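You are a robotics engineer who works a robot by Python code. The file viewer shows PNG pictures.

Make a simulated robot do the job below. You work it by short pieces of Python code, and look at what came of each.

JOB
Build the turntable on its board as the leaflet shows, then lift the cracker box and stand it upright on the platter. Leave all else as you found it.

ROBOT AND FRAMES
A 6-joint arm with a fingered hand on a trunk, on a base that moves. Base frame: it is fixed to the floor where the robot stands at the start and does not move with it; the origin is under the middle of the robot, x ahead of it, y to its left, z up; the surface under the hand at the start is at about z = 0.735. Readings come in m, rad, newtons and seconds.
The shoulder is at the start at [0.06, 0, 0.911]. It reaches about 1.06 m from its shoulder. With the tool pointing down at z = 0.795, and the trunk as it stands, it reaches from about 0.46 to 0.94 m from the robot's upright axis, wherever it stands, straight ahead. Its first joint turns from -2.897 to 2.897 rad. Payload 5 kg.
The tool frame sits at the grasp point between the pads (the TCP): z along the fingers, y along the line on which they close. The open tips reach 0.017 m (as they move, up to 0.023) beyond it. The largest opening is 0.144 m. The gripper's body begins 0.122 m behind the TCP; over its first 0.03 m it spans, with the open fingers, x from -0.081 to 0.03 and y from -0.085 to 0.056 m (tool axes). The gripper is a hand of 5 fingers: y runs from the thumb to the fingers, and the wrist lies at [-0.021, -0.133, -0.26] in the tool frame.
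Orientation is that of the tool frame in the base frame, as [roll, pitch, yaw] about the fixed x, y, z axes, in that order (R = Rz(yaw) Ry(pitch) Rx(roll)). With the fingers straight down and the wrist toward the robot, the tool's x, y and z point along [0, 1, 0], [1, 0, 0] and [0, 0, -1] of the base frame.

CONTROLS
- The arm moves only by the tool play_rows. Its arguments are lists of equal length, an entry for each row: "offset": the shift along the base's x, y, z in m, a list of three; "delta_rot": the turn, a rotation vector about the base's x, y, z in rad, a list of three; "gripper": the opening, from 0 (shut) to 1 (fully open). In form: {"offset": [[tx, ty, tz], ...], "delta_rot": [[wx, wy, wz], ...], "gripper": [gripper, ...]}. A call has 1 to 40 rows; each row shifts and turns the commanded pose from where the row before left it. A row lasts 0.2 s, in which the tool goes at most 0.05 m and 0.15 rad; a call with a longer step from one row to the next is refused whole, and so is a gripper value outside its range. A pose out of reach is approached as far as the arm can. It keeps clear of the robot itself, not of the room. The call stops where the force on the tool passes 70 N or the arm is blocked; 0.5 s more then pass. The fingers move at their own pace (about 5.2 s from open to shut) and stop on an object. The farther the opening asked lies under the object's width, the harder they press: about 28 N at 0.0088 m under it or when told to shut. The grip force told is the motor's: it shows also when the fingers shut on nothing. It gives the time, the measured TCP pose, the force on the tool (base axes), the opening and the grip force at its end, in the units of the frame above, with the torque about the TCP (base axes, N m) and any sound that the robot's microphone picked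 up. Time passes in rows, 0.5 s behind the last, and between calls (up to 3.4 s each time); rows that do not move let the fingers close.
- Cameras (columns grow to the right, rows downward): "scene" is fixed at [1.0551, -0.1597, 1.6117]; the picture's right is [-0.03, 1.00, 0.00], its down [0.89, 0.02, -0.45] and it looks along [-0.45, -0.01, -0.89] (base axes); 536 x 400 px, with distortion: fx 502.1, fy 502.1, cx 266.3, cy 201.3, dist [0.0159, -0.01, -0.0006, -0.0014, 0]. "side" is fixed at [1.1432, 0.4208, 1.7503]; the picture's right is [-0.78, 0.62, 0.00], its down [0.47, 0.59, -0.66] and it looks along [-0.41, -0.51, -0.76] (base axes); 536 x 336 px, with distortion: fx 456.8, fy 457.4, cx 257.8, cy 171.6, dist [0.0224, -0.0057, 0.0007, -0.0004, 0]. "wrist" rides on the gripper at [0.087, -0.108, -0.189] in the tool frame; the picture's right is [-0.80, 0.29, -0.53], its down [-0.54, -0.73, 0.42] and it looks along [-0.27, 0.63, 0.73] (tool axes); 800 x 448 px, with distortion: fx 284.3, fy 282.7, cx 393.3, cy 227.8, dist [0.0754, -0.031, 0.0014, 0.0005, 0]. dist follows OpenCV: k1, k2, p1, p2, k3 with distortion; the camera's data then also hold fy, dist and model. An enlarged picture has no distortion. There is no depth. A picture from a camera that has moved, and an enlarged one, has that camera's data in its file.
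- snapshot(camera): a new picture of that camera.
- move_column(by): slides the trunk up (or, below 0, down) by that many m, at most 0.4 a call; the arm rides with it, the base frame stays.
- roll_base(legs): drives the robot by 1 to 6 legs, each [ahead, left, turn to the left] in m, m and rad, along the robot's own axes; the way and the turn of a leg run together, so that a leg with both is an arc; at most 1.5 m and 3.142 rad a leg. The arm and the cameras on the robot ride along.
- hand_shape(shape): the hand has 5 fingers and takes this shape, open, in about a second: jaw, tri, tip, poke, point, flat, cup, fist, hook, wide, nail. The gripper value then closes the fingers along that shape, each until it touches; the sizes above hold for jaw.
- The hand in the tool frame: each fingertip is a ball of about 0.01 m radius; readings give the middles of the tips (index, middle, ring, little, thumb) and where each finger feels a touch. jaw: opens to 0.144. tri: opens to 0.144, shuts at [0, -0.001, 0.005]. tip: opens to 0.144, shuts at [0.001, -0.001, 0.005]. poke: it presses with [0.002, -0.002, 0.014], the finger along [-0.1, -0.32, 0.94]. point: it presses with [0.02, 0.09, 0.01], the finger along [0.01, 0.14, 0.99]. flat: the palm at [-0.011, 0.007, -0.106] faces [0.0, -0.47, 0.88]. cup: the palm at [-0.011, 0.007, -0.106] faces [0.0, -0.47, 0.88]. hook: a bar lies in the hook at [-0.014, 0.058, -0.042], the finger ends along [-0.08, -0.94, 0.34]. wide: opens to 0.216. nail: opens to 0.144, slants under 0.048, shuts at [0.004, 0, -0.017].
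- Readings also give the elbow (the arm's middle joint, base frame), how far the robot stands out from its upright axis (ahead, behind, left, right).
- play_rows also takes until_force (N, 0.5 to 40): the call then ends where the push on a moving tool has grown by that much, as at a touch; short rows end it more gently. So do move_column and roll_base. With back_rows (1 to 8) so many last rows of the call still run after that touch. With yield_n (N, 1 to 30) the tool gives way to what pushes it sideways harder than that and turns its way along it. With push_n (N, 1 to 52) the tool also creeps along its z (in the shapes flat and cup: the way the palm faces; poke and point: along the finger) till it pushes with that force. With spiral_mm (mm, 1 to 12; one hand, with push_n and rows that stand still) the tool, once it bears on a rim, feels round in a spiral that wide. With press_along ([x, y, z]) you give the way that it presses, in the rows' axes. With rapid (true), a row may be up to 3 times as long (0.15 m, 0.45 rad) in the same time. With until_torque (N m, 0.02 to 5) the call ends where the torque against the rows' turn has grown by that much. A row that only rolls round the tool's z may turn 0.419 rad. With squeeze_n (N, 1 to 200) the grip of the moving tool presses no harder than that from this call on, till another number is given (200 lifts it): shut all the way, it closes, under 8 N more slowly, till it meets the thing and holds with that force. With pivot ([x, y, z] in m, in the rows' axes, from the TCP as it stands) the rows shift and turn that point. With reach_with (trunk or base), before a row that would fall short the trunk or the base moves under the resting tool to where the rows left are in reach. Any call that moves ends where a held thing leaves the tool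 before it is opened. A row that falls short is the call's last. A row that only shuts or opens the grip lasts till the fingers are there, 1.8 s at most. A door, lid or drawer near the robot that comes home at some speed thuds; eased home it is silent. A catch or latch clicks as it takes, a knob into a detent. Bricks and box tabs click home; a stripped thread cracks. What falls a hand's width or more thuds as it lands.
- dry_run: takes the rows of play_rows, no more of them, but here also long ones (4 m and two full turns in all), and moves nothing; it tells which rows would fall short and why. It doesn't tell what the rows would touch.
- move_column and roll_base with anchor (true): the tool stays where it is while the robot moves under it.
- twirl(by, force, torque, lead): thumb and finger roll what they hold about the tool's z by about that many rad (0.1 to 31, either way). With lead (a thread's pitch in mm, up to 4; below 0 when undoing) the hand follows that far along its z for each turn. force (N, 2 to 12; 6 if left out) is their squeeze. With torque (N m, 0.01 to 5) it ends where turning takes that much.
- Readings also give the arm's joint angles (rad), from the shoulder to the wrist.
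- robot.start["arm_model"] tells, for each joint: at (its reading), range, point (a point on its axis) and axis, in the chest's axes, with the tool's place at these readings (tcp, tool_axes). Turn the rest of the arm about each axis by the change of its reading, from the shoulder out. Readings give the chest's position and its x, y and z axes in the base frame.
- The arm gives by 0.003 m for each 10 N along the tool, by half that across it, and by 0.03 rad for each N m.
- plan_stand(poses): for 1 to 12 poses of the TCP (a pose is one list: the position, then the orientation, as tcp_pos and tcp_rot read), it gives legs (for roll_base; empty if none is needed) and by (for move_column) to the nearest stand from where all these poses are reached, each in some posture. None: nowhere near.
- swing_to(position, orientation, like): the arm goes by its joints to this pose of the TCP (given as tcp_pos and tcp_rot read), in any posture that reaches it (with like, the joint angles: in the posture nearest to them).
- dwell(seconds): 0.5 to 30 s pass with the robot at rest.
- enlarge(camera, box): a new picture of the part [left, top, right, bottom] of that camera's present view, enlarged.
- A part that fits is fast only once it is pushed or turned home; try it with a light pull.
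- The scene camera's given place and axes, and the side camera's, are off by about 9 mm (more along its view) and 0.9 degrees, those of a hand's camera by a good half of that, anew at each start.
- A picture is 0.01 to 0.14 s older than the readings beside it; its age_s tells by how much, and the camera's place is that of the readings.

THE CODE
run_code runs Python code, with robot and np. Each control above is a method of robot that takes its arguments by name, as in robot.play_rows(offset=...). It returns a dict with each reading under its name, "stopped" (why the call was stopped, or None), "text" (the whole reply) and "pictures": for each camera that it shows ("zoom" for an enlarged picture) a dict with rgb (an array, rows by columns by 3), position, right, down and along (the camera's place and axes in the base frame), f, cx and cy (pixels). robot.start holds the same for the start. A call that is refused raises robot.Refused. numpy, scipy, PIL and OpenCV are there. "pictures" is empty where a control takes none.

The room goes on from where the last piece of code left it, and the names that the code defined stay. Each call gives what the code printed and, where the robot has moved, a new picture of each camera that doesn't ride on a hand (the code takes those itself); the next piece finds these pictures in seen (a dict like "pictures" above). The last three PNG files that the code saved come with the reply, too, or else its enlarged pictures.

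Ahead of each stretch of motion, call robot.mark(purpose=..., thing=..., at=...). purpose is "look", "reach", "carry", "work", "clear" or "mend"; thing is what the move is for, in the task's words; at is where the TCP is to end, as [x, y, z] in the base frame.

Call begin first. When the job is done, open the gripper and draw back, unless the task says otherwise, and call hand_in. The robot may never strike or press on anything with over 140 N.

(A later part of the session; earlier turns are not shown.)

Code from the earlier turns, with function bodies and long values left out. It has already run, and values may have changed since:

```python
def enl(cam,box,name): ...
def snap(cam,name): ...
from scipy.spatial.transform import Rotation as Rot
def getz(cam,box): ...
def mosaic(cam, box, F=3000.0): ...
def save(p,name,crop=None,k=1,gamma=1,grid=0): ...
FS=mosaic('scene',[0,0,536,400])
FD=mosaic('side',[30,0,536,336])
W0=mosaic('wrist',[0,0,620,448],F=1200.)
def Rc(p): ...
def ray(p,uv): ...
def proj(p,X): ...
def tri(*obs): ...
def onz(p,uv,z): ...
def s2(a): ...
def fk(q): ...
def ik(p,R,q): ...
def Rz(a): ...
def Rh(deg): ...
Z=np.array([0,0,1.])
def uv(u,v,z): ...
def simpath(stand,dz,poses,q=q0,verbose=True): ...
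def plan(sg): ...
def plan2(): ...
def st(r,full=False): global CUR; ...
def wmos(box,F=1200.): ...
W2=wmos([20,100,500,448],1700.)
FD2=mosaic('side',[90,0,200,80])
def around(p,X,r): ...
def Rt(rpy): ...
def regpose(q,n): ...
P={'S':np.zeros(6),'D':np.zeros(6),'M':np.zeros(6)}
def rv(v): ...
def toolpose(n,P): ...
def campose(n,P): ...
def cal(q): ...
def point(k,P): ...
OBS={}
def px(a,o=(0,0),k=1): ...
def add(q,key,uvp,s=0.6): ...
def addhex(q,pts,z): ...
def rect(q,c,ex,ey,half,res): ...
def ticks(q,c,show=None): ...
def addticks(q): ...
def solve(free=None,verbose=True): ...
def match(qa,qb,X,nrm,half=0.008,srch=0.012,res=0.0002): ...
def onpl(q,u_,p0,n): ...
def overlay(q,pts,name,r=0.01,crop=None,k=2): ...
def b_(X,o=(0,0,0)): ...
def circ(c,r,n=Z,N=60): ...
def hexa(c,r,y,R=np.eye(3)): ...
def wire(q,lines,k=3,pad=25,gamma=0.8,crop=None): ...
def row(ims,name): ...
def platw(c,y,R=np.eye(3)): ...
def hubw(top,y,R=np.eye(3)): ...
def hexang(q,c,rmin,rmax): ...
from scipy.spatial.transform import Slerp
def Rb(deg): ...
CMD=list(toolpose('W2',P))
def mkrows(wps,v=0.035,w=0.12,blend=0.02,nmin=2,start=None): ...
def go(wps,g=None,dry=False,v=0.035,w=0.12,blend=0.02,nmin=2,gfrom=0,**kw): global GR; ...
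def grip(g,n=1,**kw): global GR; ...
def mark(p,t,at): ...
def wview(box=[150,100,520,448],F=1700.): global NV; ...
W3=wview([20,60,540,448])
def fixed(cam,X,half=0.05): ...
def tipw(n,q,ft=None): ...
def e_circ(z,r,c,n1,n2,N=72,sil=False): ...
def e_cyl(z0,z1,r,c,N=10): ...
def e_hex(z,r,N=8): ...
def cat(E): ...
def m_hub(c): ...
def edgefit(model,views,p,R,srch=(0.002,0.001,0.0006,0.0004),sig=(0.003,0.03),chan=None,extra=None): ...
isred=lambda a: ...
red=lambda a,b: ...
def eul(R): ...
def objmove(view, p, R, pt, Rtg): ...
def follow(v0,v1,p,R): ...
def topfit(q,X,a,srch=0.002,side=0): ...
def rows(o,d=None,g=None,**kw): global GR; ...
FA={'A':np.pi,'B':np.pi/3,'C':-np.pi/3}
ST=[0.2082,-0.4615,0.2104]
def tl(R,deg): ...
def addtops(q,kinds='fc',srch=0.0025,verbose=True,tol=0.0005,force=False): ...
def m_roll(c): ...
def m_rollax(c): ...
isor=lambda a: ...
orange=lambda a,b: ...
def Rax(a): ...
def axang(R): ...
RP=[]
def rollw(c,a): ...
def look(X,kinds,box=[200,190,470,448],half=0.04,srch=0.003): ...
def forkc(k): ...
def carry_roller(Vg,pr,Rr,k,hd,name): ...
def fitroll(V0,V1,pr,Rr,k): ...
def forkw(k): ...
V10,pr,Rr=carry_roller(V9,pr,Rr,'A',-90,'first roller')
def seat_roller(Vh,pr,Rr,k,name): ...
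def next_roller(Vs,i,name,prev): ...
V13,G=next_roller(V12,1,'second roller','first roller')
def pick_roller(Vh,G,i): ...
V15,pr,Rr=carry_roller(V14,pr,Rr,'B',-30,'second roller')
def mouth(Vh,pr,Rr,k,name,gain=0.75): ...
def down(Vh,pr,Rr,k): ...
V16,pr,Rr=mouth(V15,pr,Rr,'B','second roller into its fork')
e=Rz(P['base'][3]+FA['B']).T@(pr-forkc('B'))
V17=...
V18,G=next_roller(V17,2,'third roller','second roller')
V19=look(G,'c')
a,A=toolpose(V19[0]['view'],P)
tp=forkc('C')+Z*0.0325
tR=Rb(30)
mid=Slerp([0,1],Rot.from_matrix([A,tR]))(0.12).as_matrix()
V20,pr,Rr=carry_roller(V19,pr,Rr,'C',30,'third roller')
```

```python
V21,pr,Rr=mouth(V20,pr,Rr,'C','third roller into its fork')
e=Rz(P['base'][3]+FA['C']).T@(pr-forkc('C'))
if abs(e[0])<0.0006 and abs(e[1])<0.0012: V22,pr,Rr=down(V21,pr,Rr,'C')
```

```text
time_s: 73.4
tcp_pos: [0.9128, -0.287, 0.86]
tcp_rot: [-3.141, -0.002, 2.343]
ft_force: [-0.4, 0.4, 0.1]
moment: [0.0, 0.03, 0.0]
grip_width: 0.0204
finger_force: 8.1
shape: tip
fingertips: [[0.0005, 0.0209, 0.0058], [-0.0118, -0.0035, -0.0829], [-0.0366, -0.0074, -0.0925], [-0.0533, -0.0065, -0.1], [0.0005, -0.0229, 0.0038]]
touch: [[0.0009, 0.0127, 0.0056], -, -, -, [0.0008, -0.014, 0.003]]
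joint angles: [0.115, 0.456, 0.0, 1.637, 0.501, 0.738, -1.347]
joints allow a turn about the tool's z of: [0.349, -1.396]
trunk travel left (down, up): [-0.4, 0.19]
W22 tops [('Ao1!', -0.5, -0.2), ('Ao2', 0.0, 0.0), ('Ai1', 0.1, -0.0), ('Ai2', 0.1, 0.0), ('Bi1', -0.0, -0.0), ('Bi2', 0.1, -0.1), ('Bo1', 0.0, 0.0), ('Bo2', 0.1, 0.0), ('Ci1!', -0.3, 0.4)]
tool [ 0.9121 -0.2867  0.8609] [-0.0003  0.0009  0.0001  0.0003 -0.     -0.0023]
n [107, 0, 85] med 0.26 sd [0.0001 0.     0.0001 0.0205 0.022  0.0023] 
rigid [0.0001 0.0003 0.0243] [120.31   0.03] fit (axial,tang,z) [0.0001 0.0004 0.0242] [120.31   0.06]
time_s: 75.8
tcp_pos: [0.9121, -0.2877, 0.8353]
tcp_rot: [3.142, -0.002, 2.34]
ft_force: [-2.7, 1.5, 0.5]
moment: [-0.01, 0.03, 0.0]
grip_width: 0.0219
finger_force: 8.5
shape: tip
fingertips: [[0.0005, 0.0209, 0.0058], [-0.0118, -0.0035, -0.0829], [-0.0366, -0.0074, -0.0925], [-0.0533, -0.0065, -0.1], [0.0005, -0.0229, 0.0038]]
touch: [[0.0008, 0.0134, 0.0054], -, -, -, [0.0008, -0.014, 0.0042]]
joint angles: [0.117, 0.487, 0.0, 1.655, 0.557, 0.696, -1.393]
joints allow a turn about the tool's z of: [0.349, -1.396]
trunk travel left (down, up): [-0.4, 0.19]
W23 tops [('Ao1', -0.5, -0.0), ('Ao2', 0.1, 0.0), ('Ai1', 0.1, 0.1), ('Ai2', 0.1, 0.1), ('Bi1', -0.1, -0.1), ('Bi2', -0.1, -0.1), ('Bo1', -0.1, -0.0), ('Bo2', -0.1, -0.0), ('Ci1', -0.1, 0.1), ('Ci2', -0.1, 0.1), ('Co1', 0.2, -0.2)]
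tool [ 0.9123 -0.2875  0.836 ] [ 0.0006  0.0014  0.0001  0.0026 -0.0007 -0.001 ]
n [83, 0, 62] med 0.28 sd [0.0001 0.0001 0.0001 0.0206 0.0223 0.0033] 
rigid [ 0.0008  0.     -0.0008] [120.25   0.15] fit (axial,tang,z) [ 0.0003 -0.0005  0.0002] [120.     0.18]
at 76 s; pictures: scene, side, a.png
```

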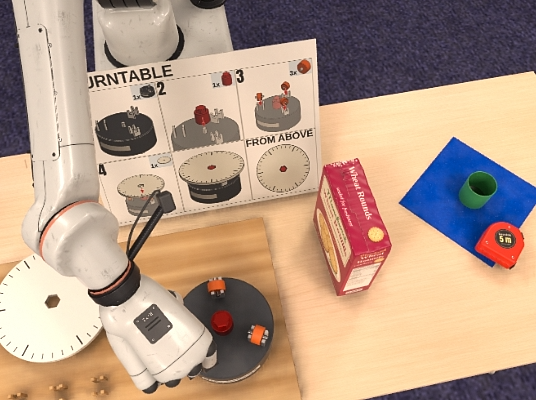

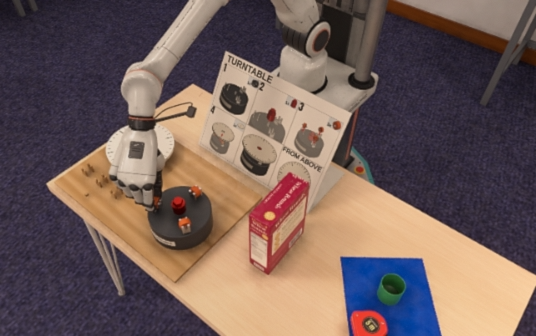

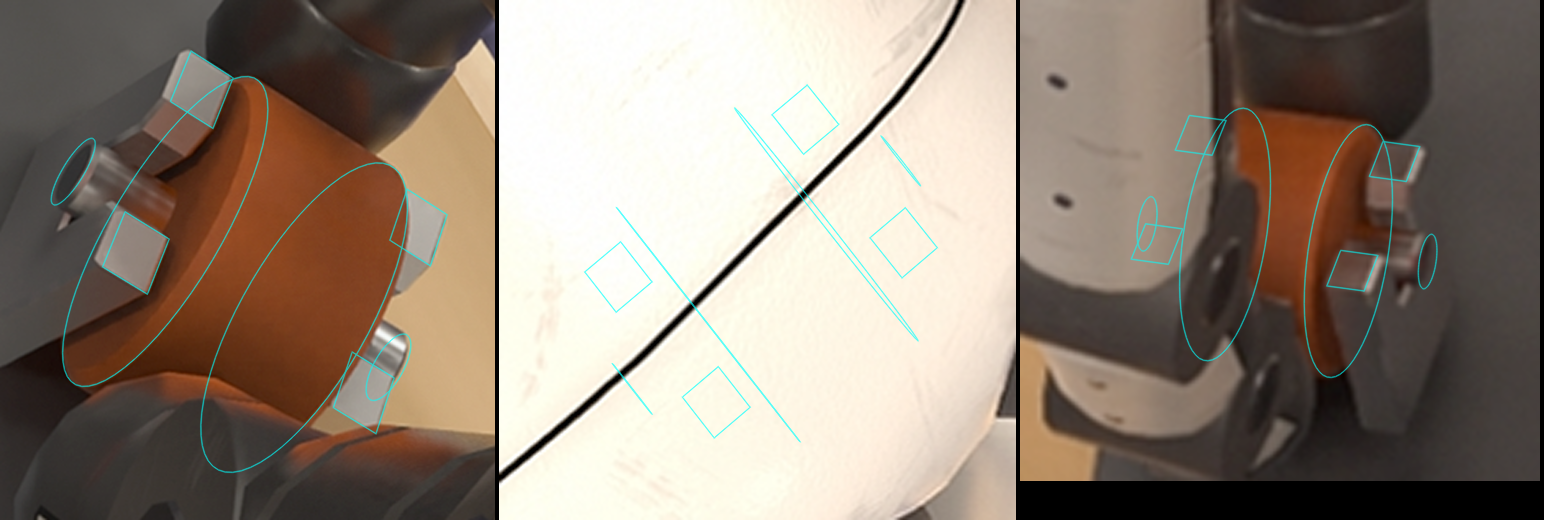

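```python
solve(verbose=['S','D','M','base','pl','cr'])
cS,cD=cal(FS),cal(FD)
BX={k:tri((cS,s2(a)),(cD,s2(b)))[0] for k,a,b in[('T1',(968,491),(851,564)),('T2',(1068,472),(917,598)),('T3',(1170,735),(787,741)),('T4',(1059,765),(719,704)),('B3',(1094,869),(783,901)),('B4',(1009,884),(722,863))]};print(BX)
bc=np.mean([BX['T%d'%i] for i in(1,2,3,4)],0);ba=BX['T3']+BX['T4']-BX['T1']-BX['T2'];bh=np.degrees(np.arctan2(ba[1],ba[0]));print(bc,bh,np.linalg.norm(ba)/2)
qn=np.array(CUR['joint angles']);PL0=np.r_[P['pl'][:2],0];B0=np.r_[P['base'][:2],0]
for h in (30,45,60):
    print(h);simpath(ST,0.08,[('up',CMD[0]+Z*.06,Rb(30)),('ov',PL0+Z*.87,Rb(h)),('pl',PL0+Z*.76,Rb(h)),('up',PL0+Z*.88,Rb(h)),('ovB',B0+Z*.88,Rb(h)),('B',B0+Z*.828,Rb(h)),('up',B0+Z*.98,Rb(h+10)),('boxo',bc+Z*.05,Rh(bh+90)),('box',bc-Z*.03,Rh(bh+90)),('boxup',bc+Z*.12,Rh(bh+90)),('boxB',B0+Z*1.035,Rh(bh+90))],qn)
```

```text
rms {'D': 0.42, 'S': 0.6, 'W0': 0.31, 'W1': 0.1, 'W10': 0.28, 'W11': 0.28, 'W12': 0.32, 'W13': 0.38, 'W14': 0.46, 'W15': 0.27, 'W16': 0.31, 'W17': 0.61, 'W18': 0.37, 'W19': 0.4, 'W2': 0.52, 'W20': 0.49, 'W21': 0.33, 'W22': 0.28, 'W23': 1.96, 'W3': 0.26, 'W4': 0.15, 'W5': 0.66, 'W6': 0.38, 'W7': 0.54, 'W8': 0.33, 'W9': 0.31}
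out [(('W23', ('f', 'Ao1')), array([ 7.3, -2.8]))]
S [ 0.0045 -0.0071  0.017  -0.0027  0.0017 -0.0031] +- [0.0007 0.0007 0.0008 0.0007 0.0008 0.0008]
D [ 0.0014  0.0081  0.0105 -0.0022  0.0034  0.0069] +- [0.0009 0.0008 0.001  0.0006 0.0007 0.0008]
M [-0.0021  0.0073 -0.0022 -0.0017  0.0072  0.0034] +- [0.0003 0.0003 0.0005 0.0008 0.0008 0.0009]
base [ 0.8707 -0.2429  0.8396  0.2175] +- [0.0002 0.0002 0.0005 0.0009]
cr [ 0.975  -0.5064  0.7733  0.2172  0.0649] +- [0.0002 0.0002 0.0005 0.0009 0.0001]
pl [ 0.8286 -0.5387  0.7877  0.741 ] +- [0.0002 0.0002 0.0005 0.0008]
{'T1': array([ 0.6435, -0.0859,  0.944 ]), 'T2': array([ 0.6295, -0.032 ,  0.9446]), 'T3': array([0.781 , 0.0078, 0.9484]), 'T4': array([ 0.7956, -0.0462,  0.9431]), 'B3': array([0.7813, 0.0083, 0.7341]), 'B4': array([ 0.7958, -0.045 ,  0.7371])}
[ 0.7124 -0.0391  0.945 ] 14.67253774479672 0.1569526653805746
30
up       q=[ 0.11  0.41  1.61  0.41  0.78 -1.25] err=0.0000 sv=0.078/0.087 leaf=0.202 dq=0.01
ov       q=[ 0.6   0.32  1.81  0.51  1.02 -1.88] err=0.0000 sv=0.088/0.109 leaf=0.213 dq=0.05
pl       q=[ 0.6   0.49  1.87  0.74  0.84 -2.08] err=0.0000 sv=0.092/0.092 leaf=0.204 dq=0.02
up       q=[ 0.6   0.31  1.8   0.5   1.04 -1.87] err=0.0000 sv=0.093/0.110 leaf=0.207 dq=0.02
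ovB      q=[ 0.02  0.34  1.75  0.46  0.66 -1.17] err=0.0000 sv=0.075/0.075 leaf=0.220 dq=0.06
B        q=[ 0.02  0.41  1.8   0.61  0.56 -1.29] err=0.0000 sv=0.064/0.064 leaf=0.211 dq=0.01
up       q=[ 0.05  0.3   1.55  0.3   1.02 -1.31] err=0.0000 sv=0.067/0.102 leaf=0.212 dq=0.03
boxo     q=[-0.31  0.38  1.41  0.24  1.47 -1.92] err=0.0000 sv=0.102/0.102 leaf=0.217 dq=0.05
box      q=[-0.31  0.43  1.54  0.35  1.3  -1.98] err=0.0000 sv=0.103/0.107 leaf=0.211 dq=0.01
boxup    q=[-0.31  0.37  1.25  0.14  1.64 -1.88] err=0.0000 sv=0.093/0.093 leaf=0.212 dq=0.03
boxB     q=[ 0.09  0.69  0.84 -0.06  2.08 -2.35] err=0.0000 sv=0.060/0.060 leaf=0.167 dq=0.06
45
up       q=[ 0.11  0.41  1.61  0.41  0.78 -1.25] err=0.0000 sv=0.078/0.087 leaf=0.202 dq=0.01
ov       q=[ 0.61  0.41  1.68  0.4   1.25 -2.13] err=0.0000 sv=0.089/0.114 leaf=0.212 dq=0.07
pl       q=[ 0.61  0.57  1.75  0.56  1.06 -2.26] err=0.0000 sv=0.108/0.108 leaf=0.203 dq=0.01
up       q=[ 0.61  0.4   1.67  0.38  1.27 -2.12] err=0.0000 sv=0.109/0.114 leaf=0.205 dq=0.02
ovB      q=[ 0.06  0.41  1.65  0.49  0.89 -1.54] err=0.0000 sv=0.095/0.095 leaf=0.211 dq=0.04
B        q=[ 0.06  0.47  1.7   0.6   0.79 -1.63] err=0.0000 sv=0.086/0.086 leaf=0.203 dq=0.01
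up       q=[ 0.08  0.39  1.43  0.29  1.25 -1.64] err=0.0000 sv=0.089/0.101 leaf=0.204 dq=0.03
boxo     q=[-0.31  0.38  1.41  0.24  1.47 -1.92] err=0.0000 sv=0.101/0.102 leaf=0.215 dq=0.03
box      q=[-0.31  0.43  1.54  0.35  1.3  -1.98] err=0.0000 sv=0.103/0.107 leaf=0.211 dq=0.01
boxup    q=[-0.31  0.37  1.25  0.14  1.64 -1.88] err=0.0000 sv=0.093/0.093 leaf=0.212 dq=0.03
boxB     q=[ 0.09  0.69  0.84 -0.06  2.08 -2.35] err=0.0000 sv=0.060/0.060 leaf=0.167 dq=0.06
60
up       q=[ 0.11  0.41  1.61  0.41  0.78 -1.25] err=0.0000 sv=0.078/0.087 leaf=0.202 dq=0.01
ov       q=[ 0.6   0.5   1.55  0.26  1.48 -2.36] err=0.0000 sv=0.090/0.109 leaf=0.211 dq=0.10
pl       q=[ 0.6   0.65  1.61  0.39  1.28 -2.44] err=0.0000 sv=0.109/0.109 leaf=0.192 dq=0.01
up       q=[ 0.6   0.49  1.54  0.24  1.5  -2.36] err=0.0000 sv=0.109/0.109 leaf=0.193 dq=0.02
ovB      q=[ 0.09  0.5   1.53  0.42  1.13 -1.83] err=0.0000 sv=0.102/0.102 leaf=0.200 dq=0.04
B        q=[ 0.09  0.56  1.57  0.51  1.04 -1.89] err=0.0000 sv=0.100/0.100 leaf=0.190 dq=0.01
up       q=[ 0.09  0.49  1.28  0.22  1.5  -1.93] err=0.0000 sv=0.094/0.094 leaf=0.191 dq=0.03
boxo     q=[-0.31  0.38  1.41  0.24  1.47 -1.92] err=0.0000 sv=0.095/0.102 leaf=0.202 dq=0.03
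box      q=[-0.31  0.43  1.54  0.35  1.3  -1.98] err=0.0000 sv=0.103/0.107 leaf=0.211 dq=0.01
boxup    q=[-0.31  0.37  1.25  0.14  1.64 -1.88] err=0.0000 sv=0.093/0.093 leaf=0.212 dq=0.03
boxB     q=[ 0.09  0.69  0.84 -0.06  2.08 -2.35] err=0.0000 sv=0.060/0.060 leaf=0.167 dq=0.06
at 76 s; pictures: none, as the robot has not moved
```

```python
OBS.pop(('W23',('f','Ao1')))
TH=P['base'][3];U=Rz(TH)[:,0];V=Rz(TH)[:,1]
a,A=toolpose(V22[0]['view'],P)
mark('clear','third roller',a+Z*0.06);grip(0.27,n=1);CMD[:]=[a.copy(),A.copy()]
mark('reach','platter',PL0+Z*0.765)
go([(a+Z*0.075,A),(PL0+Z*0.89,Rb(40))],g=1.0,gfrom=4,v=0.028,blend=0.035)
st(robot.hand_shape(shape='wide'))
Wp=wview([20,100,520,448]);save(Wp,'a.png',k=0.4)
Sh=fixed('scene',B0+Z*0.84,0.085);Dh=fixed('side',B0+Z*0.84,0.085);Dp=fixed('side',PL0+Z*0.9,0.16);row([Sh['rgb'],Dp['rgb']],'b.png')
```

```text
time_s: 77.3
tcp_pos: [0.9139, -0.2881, 0.8361]
tcp_rot: [3.142, 0.0, 2.34]
ft_force: [0.2, 0.6, 0.6]
mean force: [-0.55, 0.32, 0.43]
moment: [0.0, -0.03, 0.01]
grip_width: 0.0402
finger_force: 0.0
shape: tip
fingertips: [[-0.0005, 0.031, 0.005], [-0.0125, -0.0048, -0.0712], [-0.0351, -0.0092, -0.0806], [-0.0524, -0.0104, -0.0911], [-0.0009, -0.0306, 0.0041]]
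joint angles: [0.119, 0.487, 0.0, 1.655, 0.559, 0.696, -1.395]
joints allow a turn about the tool's z of: [0.349, -1.396]
trunk travel left (down, up): [-0.4, 0.19]
time_s: 81.6
tcp_pos: [0.8289, -0.5386, 0.8905]
tcp_rot: [-3.141, 0.004, 2.486]
ft_force: [-0.5, 0.7, -0.1]
moment: [0.01, -0.03, 0.03]
grip_width: 0.1421
finger_force: 0.1
shape: tip
fingertips: [[-0.0002, 0.0798, 0.0039], [-0.0123, -0.0043, -0.067], [-0.0348, -0.0102, -0.0778], [-0.0507, -0.012, -0.0865], [0.0002, -0.0828, 0.0033]]
joint angles: [0.606, 0.346, 0.0, 1.716, 0.414, 1.21, -2.026]
joints allow a turn about the tool's z of: [0.873, -0.873]
trunk travel left (down, up): [-0.4, 0.19]
rows 16 cmd [ 0.8286 -0.5387  0.89  ] err [0.0003 0.0001 0.0005] [-0.0029 -0.0028 -0.0005]
time_s: 82.5
tcp_pos: [0.8292, -0.5383, 0.8907]
tcp_rot: [3.14, 0.004, 2.489]
ft_force: [-0.3, -0.2, -0.7]
moment: [-0.03, 0.0, 0.04]
grip_width: 0.2136
finger_force: 0.1
shape: wide
fingertips: [[0.0087, 0.1158, -0.0219], [-0.0164, 0.1141, -0.0221], [-0.04, 0.1151, -0.0263], [-0.0669, 0.1019, -0.0456], [-0.0014, -0.1191, -0.0223]]
joint angles: [0.606, 0.347, 0.0, 1.714, 0.414, 1.211, -2.03]
trunk travel left (down, up): [-0.4, 0.19]
at 83 s; pictures: scene, side, a.png, b.png
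```

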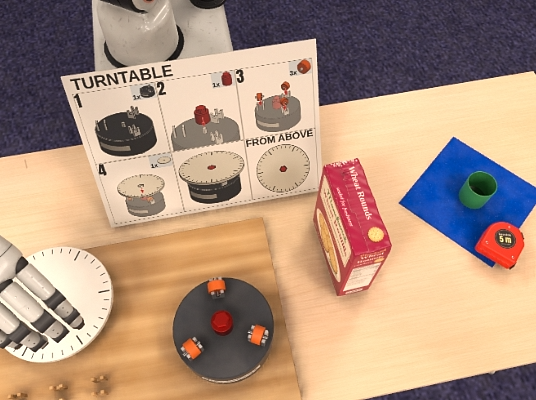

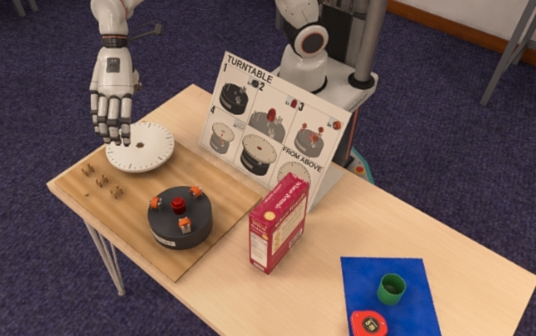

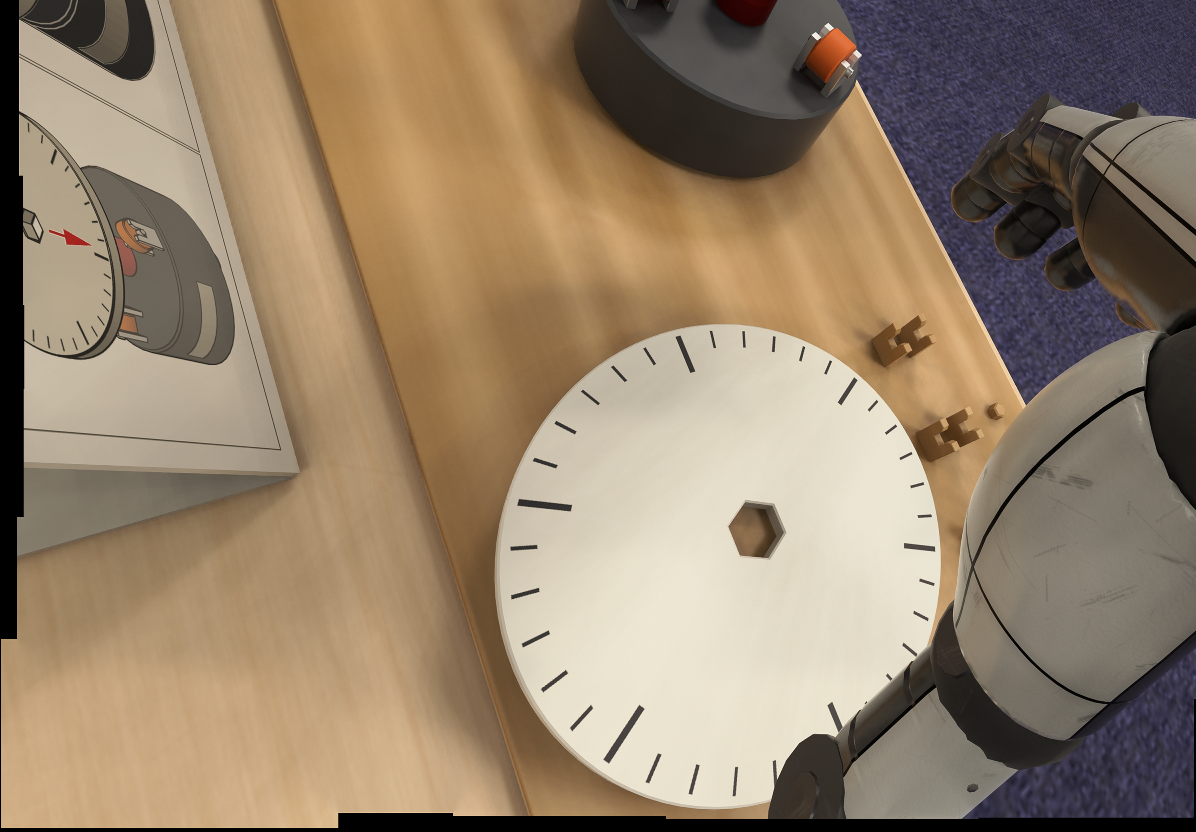

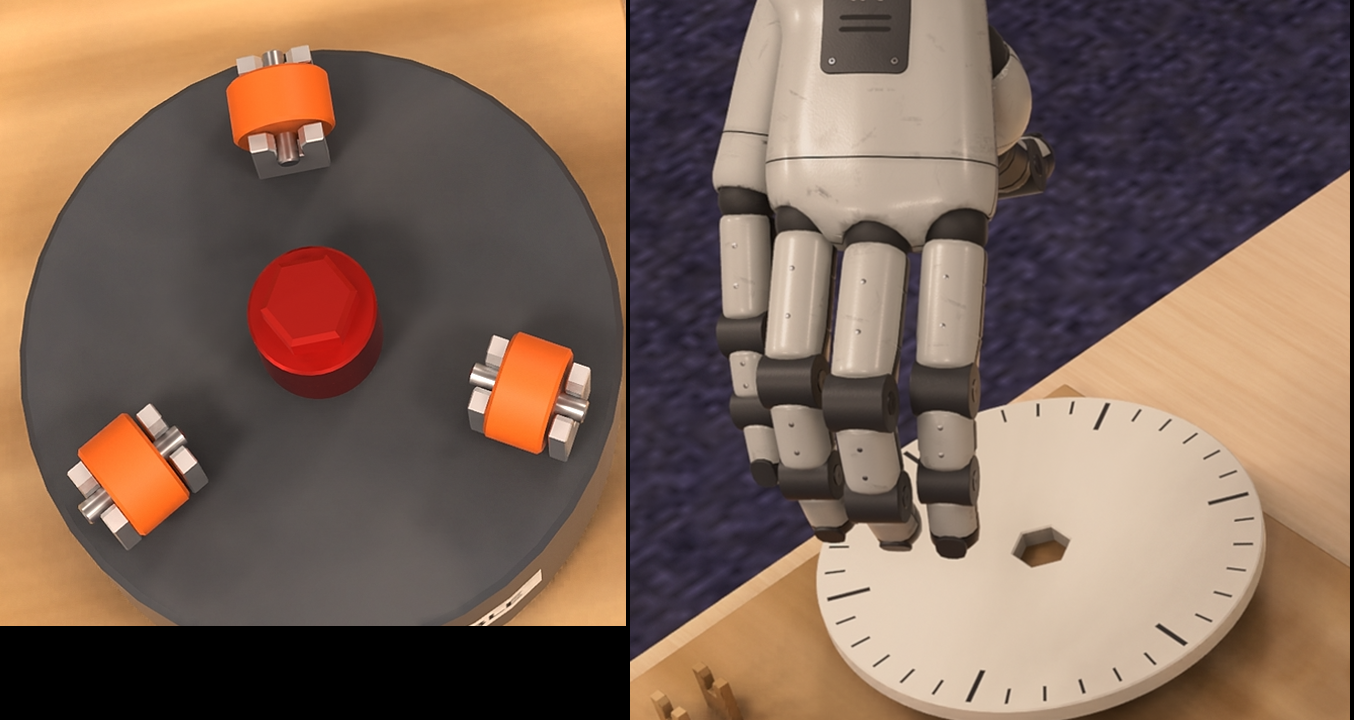

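```python
addticks(Wp);solve(['d'+Wp['view']],verbose=False);print(toolpose(Wp['view'],P)[0])
addtops(Sh,'f',0.001)
for k in 'ABC':
    p,R=edgefit(m_roll,[Sh,Dh],forkc(k),Rax(TH+FA[k]),srch=(0.001,0.0006,0.0004),chan=orange);print(k,Rz(TH+FA[k]).T@(p-forkc(k)),axang(R))
ph,Rhub=edgefit(m_hub,[Sh,Dh],B0+Z*0.8546,Rz(TH-np.pi/6),srch=(0.001,0.0006,0.0004),chan=red);print('hub',ph,eul(Rhub),hexang(Sh,ph,0.008,0.012),hexang(Dh,ph,0.008,0.0112),np.degrees(P['pl'][3])-60)
p,R=toolpose(Wp['view'],P)
print('thumb IP',R.T@(onpl(cal(Wp),px((808,790),k=0.4),p+R[:,0]*0.0125,R[:,0])-p))
print('idx DIP',R.T@(onpl(cal(Wp),px((995,152),k=0.4),p+R[:,0]*0.021,R[:,0])-p),'PIP',R.T@(onpl(cal(Wp),px((1036,118),k=0.4),p+R[:,0]*0.026,R[:,0])-p))
row([wire(Dp,tipw(Wp['view'],Dp),900,pad=60)],'a.png')
```

```text
W24 ticks 24 24 [ 0.8288 -0.5393]
[ 0.829  -0.5383  0.8914]
S tops [('Ao1', 0.0, 0.0), ('Ao2', -0.1, 0.1), ('Ai1!', 0.6, 0.1), ('Ai2', -0.2, 0.0), ('Bi1', 0.0, 0.0), ('Bi2', 0.1, 0.0), ('Bo1', 0.0, 0.0), ('Bo2', 0.1, 0.0), ('Ci1', 0.0, 0.0), ('Ci2', 0.0, 0.0), ('Co1!', 0.4, -0.4), ('Co2', 0.0, 0.1)]
n [113, 100] med 0.21 sd [0.0001 0.0001 0.0002 0.0293 0.0086 0.0039] 
A [-0.0002  0.0004 -0.0001] [-179.99   -0.11]
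n [105, 118] med 0.24 sd [0.     0.0001 0.0001 0.0102 0.0287 0.0038] 
B [-0.0003  0.0004 -0.    ] [60.1   0.07]
n [127, 102] med 0.24 sd [0.0001 0.0001 0.0001 0.0208 0.0225 0.0032] 
C [ 0.0007 -0.0004 -0.0001] [-59.74   0.17]
n [130, 111] med 0.25 sd [0.0001 0.0001 0.0002 0.0028 0.0024 0.0148] 
hub [ 0.8704 -0.2431  0.8546] [  0.3   -0.3  -17.43] -17.378199 -17.47273 -17.541952475446728
thumb IP [ 0.0125 -0.0907 -0.0447]
idx DIP [ 0.021   0.1014 -0.0555] PIP [ 0.026   0.0827 -0.0864]
at 83 s; pictures: a.png
```

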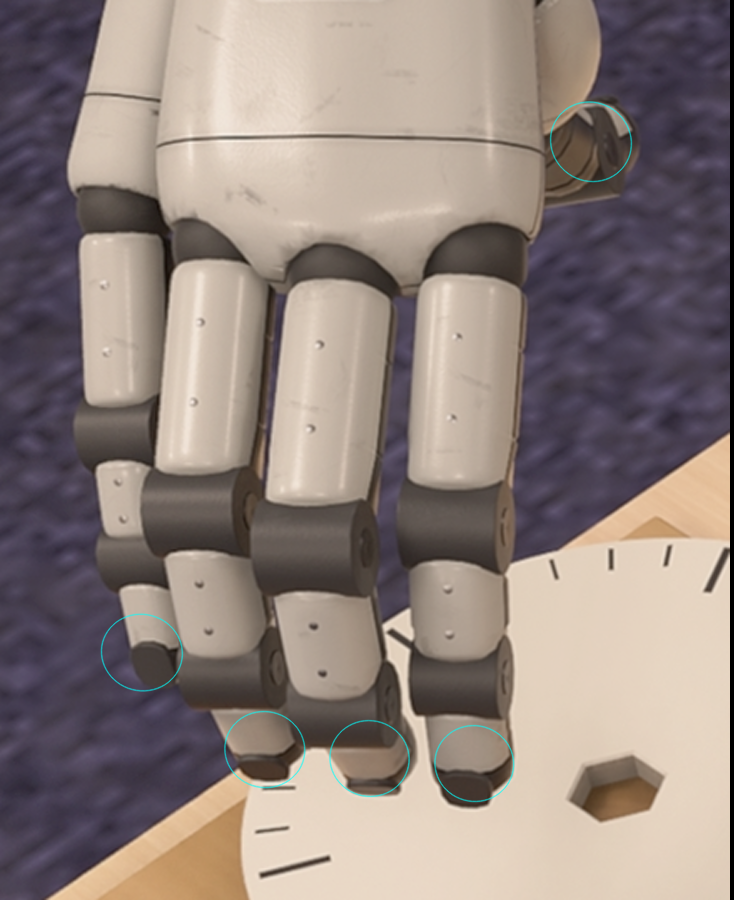

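```python
pc=P['pl'][:3];py=P['pl'][3]
L=[hexa(pc,0.0135,py),hexa(pc-Z*0.009,0.0135,py)]
row([wire(q,L,520,pad=15,gamma=1) for q in (Wp,FS,FD)],'a.png')
cr_=around(cal(Wp),pc,110);save(Wp,'b.png',cr_,k=6);print(cr_)
p,R=toolpose('W2',P)
for n,a,b in [('iPIP',(451,404),(1072,487)),('iDIP',(431,549),(1029,521)),('tIP',(866,240),(893,995))]:
    q=dict(W0);q['view']='W2';X,e=tri((cal(FD2),px(a,k=1.5)),(cal(q),px(b,k=0.6)));print(n,R.T@(X-p),e)
ims=[]
for q in (V20[0],V22[0],W3,V13[0],V18[0],V15[0],V10[0]):
    print(q['view'],proj(cal(q),pc),q['rgb'].shape,cal(q)['position'])
```

```text
[np.int64(1783), np.int64(1213), np.int64(2003), np.int64(1433)]
iPIP [ 0.0238  0.0623 -0.054 ] 0.000617109906508382
iDIP [ 0.0201  0.0746 -0.0196] 0.0009708346228543822
tIP [ 0.0139 -0.0751 -0.0285] 0.00019133945087144804
W21 [1297.2537 3734.943 ] (1781, 1793, 3) [ 0.7808 -0.2894  1.053 ]
W23 [1357.8936 4109.7503] (1781, 1793, 3) [ 0.7818 -0.2975  1.0264]
W3 [2245.8987 3593.7845] (2320, 3109, 3) [ 0.9531 -0.3861  1.0159]
W13 [1818.7825 1108.0358] (1542, 1614, 3) [ 1.0358 -0.3918  0.9924]
W18 [1811.0947 1611.147 ] (1542, 1614, 3) [ 1.0503 -0.4556  0.9912]
W15 [2395.1308 1485.4981] (1781, 1793, 3) [ 0.8198 -0.0736  1.0539]
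W10 [1587.7083  126.8291] (1781, 1793, 3) [ 0.8719 -0.1395  1.0546]
at 83 s; pictures: a.png, b.png
```

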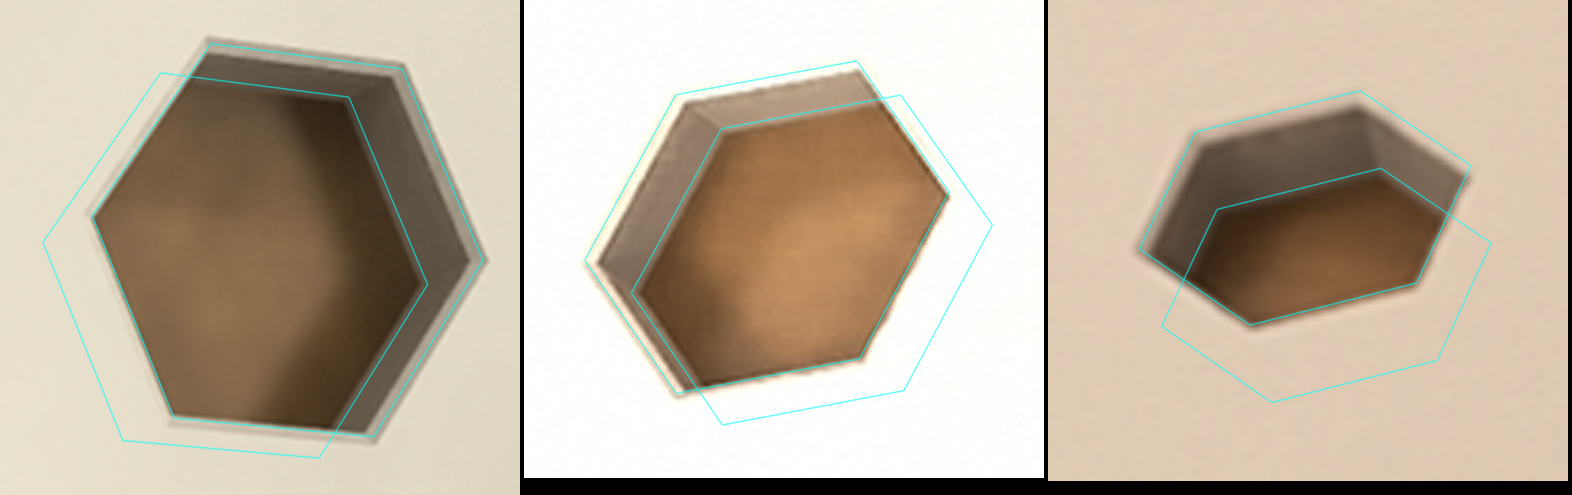

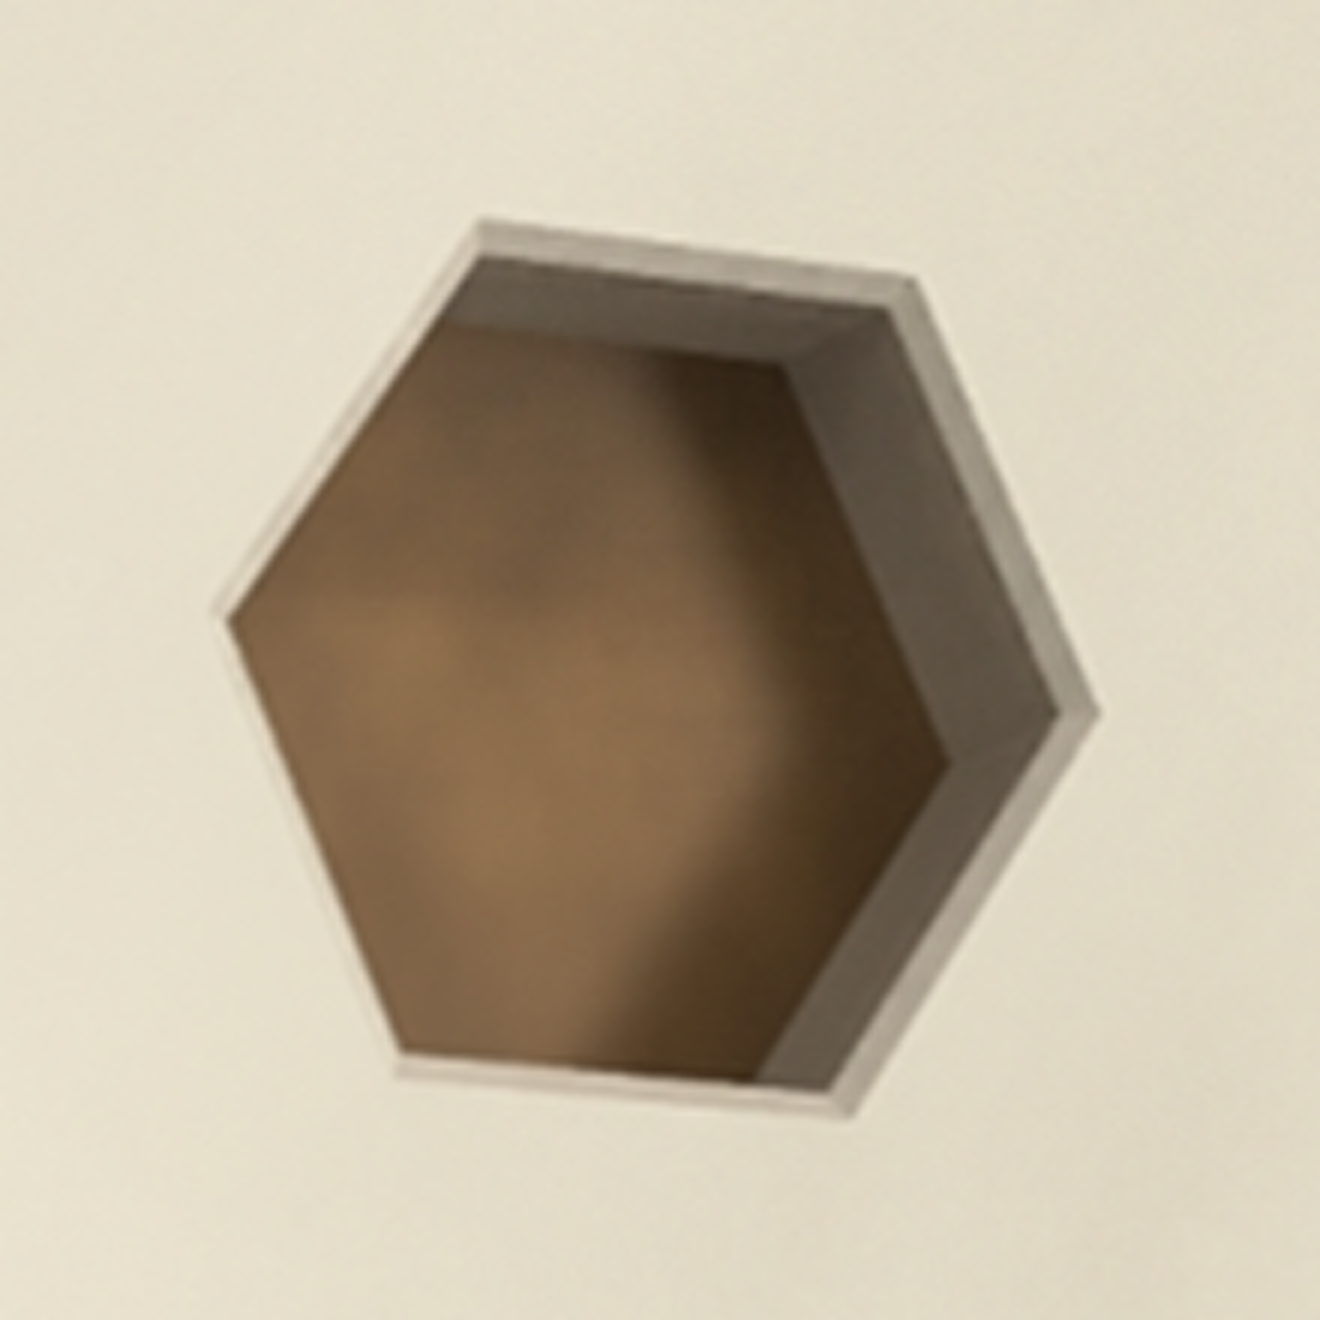

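```python
PD=dict(r=0.0998,t=0.009,rh=0.0139)
def m_pl(c): return cat([e_hex(0,PD['rh']),e_circ(-0.0005,PD['r'],c,(1,0),(0,1),N=120,sil=True),e_circ(-PD['t'],PD['r'],c,(1,0),(0,-1),N=120,sil=True)])
p,R=edgefit(m_pl,[Wp,W2,FS,FD],pc,Rz(py),srch=(0.001,0.0006,0.0004),extra=(PD,['r','t','rh']));print(p,eul(R),pc)
RPL=tl(Rb(30),-3.8);print(RPL)
IT=np.array([0.0,0.0553,0.0052]);TT=np.array([0.0,-0.0568,0.0036])
G=pc-Rb(30)[:,1]*0.0012-RPL@IT;print(G,'thumb',G+RPL@TT-pc)
simpath(ST,0.08,[('pl',G,RPL),('up',G+Z*.11,RPL),('ovB',G+B0-PL0+Z*.11,RPL),('B',G+B0-PL0+Z*.076,RPL)],np.array(CUR['joint angles']))
mark('reach','platter',G)
st(robot.hand_shape(shape='tip'));GR=1.0;CMD[:]=toolpose(Wp['view'],P)
go([(G+Z*0.05,RPL),(G+Z*0.013,RPL)],g=0.64,v=0.016,blend=0.03)
def lookp(X,half=0.125,box=[60,150,500,448]):
    return wview(box),fixed('scene',X,half),fixed('side',X,half)
V23=lookp(pc);addticks(V23[0]);solve(['d'+V23[0]['view']],verbose=False)
a,A=toolpose(V23[0]['view'],P);ft=np.array(CUR['fingertips']);print('tips rel. hole, hand axes',(ft[[0,4]]@A.T+a-pc)@Rb(30))
row([wire(q,[tipw(V23[0]['view'],q)[0],hexa(pc,0.0133,py)],520,pad=40) for q in V23],'a.png');save(V23[0],'b.png',k=0.4)
```

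```text
n [154, 164, 149, 166] med 0.25 sd [0.     0.     0.0001 0.0008 0.0007 0.0076 0.     0.0002 0.    ] {'r': np.float64(0.09998484339776334), 't': np.float64(0.008209401526803281), 'rh': np.float64(0.013089905888645038)}
[ 0.8286 -0.5387  0.7868] [-0.19 -0.05 42.48] [ 0.8286 -0.5387  0.7877]
[[-0.6751  0.7361  0.0489]
 [ 0.7377  0.6736  0.0447]
 [ 0.      0.0663 -0.9978]]
[ 0.7868 -0.577   0.7893] thumb [-0.0835 -0.0764 -0.0058]
pl       q=[ 0.73  0.39  1.96  0.75  0.97 -2.25] err=0.0000 sv=0.104/0.104 leaf=0.218 dq=0.02
up       q=[ 0.73  0.23  1.88  0.53  1.15 -2.05] err=0.0000 sv=0.105/0.118 leaf=0.221 dq=0.02
ovB      q=[ 0.1   0.17  1.95  0.64  0.65 -1.4 ] err=0.0000 sv=0.072/0.072 leaf=0.226 dq=0.06
B        q=[ 0.1   0.22  1.99  0.76  0.59 -1.51] err=0.0000 sv=0.065/0.065 leaf=0.222 dq=0.01
time_s: 83.4
tcp_pos: [0.8289, -0.5387, 0.8908]
tcp_rot: [3.141, 0.006, 2.486]
ft_force: [-0.3, -1.1, 0.6]
moment: [-0.01, -0.05, -0.01]
grip_width: 0.1313
finger_force: 0.1
shape: tip
fingertips: [[0.0015, 0.0826, 0.0036], [-0.0129, -0.0028, -0.0619], [-0.0365, -0.0093, -0.0762], [-0.0518, -0.0114, -0.0803], [0.0026, -0.0844, 0.0027]]
joint angles: [0.606, 0.346, 0.0, 1.716, 0.414, 1.206, -2.025]
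trunk travel left (down, up): [-0.4, 0.19]
time_s: 86.0
tcp_pos: [0.7848, -0.5771, 0.8021]
tcp_rot: [3.079, -0.004, 2.311]
ft_force: [-0.3, -0.6, -0.1]
moment: [-0.01, 0.0, 0.0]
grip_width: 0.0931
finger_force: 0.1
shape: tip
fingertips: [[0.0001, 0.0561, 0.0054], [-0.0145, -0.0058, -0.067], [-0.036, -0.0103, -0.0791], [-0.0527, -0.0111, -0.0885], [0.0005, -0.0568, 0.0038]]
joint angles: [0.735, 0.365, 0.0, 1.965, 0.717, 0.986, -2.218]
joints allow a turn about the tool's z of: [0.873, -1.047]
trunk travel left (down, up): [-0.4, 0.19]
rows 11 cmd [ 0.7868 -0.577   0.8023] err [-0.002  -0.0001 -0.0002] [ 0.0004  0.0055 -0.0009]
W25 ticks 14 14 [ 0.8283 -0.5391]
tips rel. hole, hand axes [[ 0.0012 -0.0019 -0.0131]
 [ 0.0019 -0.1146 -0.0076]]
at 86 s; pictures: scene, side, a.png, b.png
```

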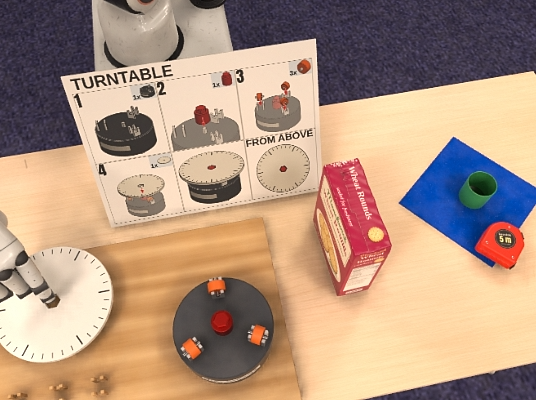

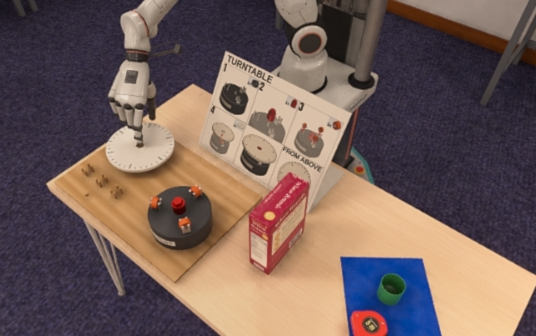

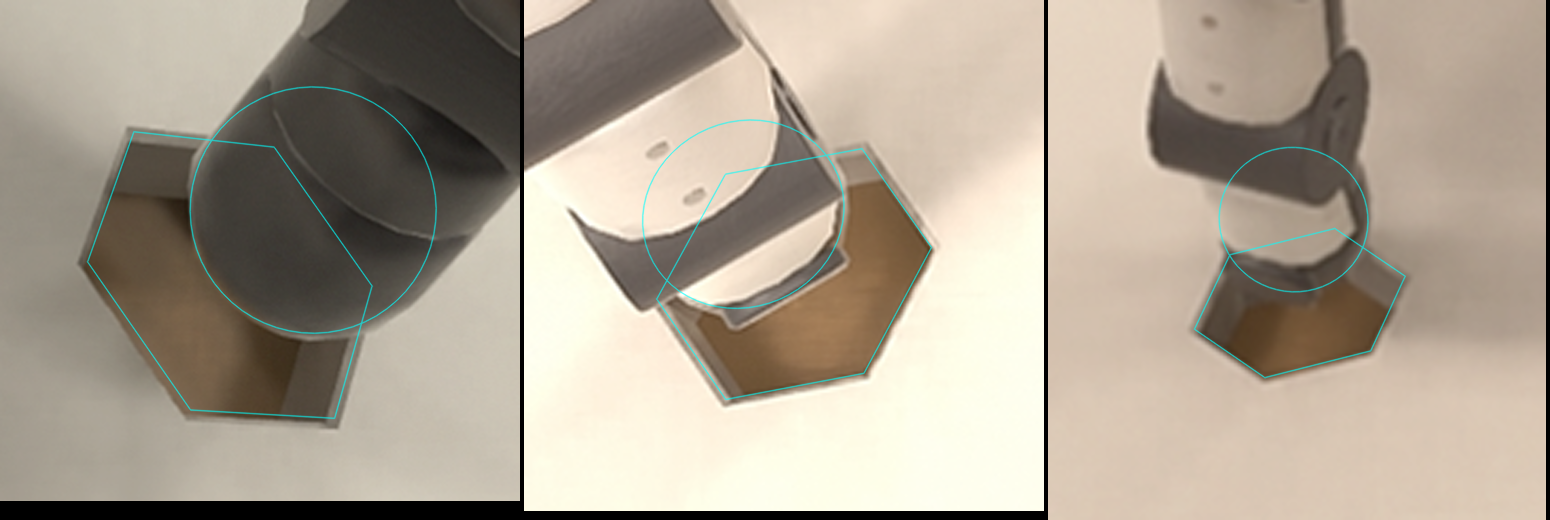

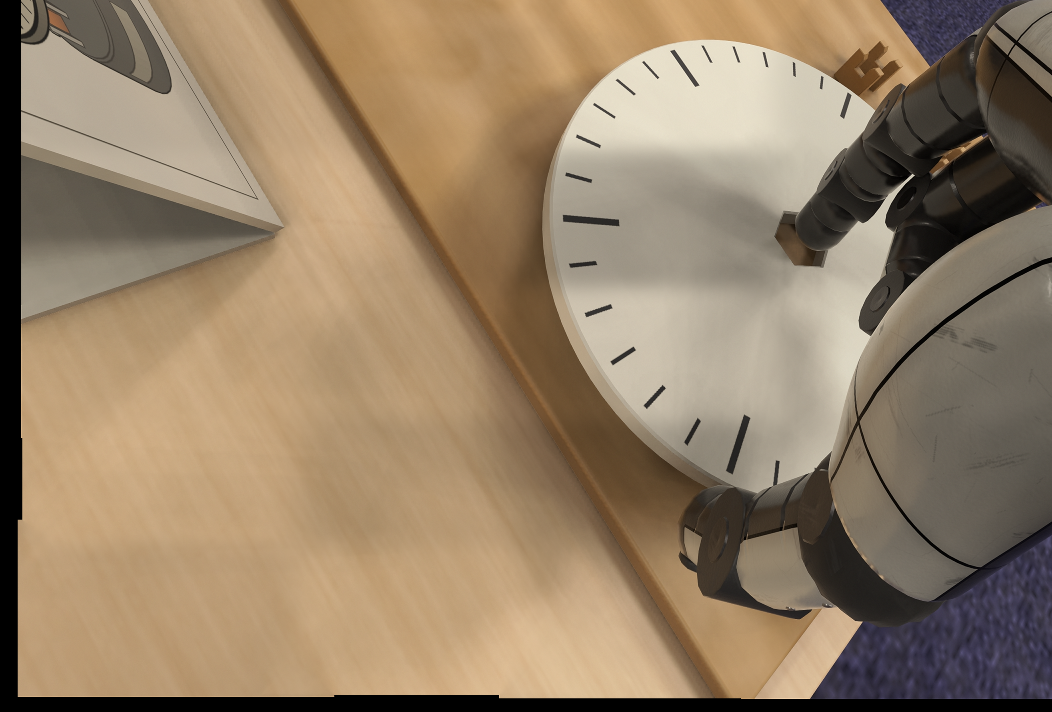

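```python
o=[Rb(30)@[-0.0009,0.0005,0.002],[0,0,-.003],[0,0,-.003],[0,0,-.002],[0,0,-.0015],[0,0,-.001],[0,0,-.001],[0,0,-.001],[0,0,-.0008]]
rows(o,until_force=4)
V24=lookp(pc);addticks(V24[0]);solve(['d'+V24[0]['view']],verbose=False)
a,A=toolpose(V24[0]['view'],P);ft=np.array(CUR['fingertips']);print('tips rel. hole, hand axes',(ft[[0,4]]@A.T+a-pc)@Rb(30))
row([wire(q,[tipw(V24[0]['view'],q)[0],hexa(pc,0.0133,py)],520,pad=40) for q in V24],'a.png')
```

```text
time_s: 88.3
tcp_pos: [0.7869, -0.5771, 0.7876]
tcp_rot: [3.072, -0.002, 2.313]
ft_force: [-1.2, -1.1, 2.8]
moment: [0.18, -0.17, 0.02]
grip_width: 0.0931
finger_force: 0.0
shape: tip
fingertips: [[0.0001, 0.0561, 0.0054], [-0.0145, -0.0058, -0.067], [-0.036, -0.0103, -0.0791], [-0.0527, -0.0111, -0.0885], [0.0005, -0.0568, 0.0038]]
touch: [[0.0049, 0.0614, 0.0161], -, -, -, -]
joint angles: [0.735, 0.394, 0.0, 1.967, 0.756, 0.969, -2.257]
joints allow a turn about the tool's z of: [1.047, -1.047]
trunk travel left (down, up): [-0.4, 0.19]
W26 ticks 13 13 [ 0.8286 -0.5387]
tips rel. hole, hand axes [[-0.0001 -0.0002  0.001 ]
 [ 0.0006 -0.1129  0.0073]]
at 88 s; pictures: scene, side, a.png
```

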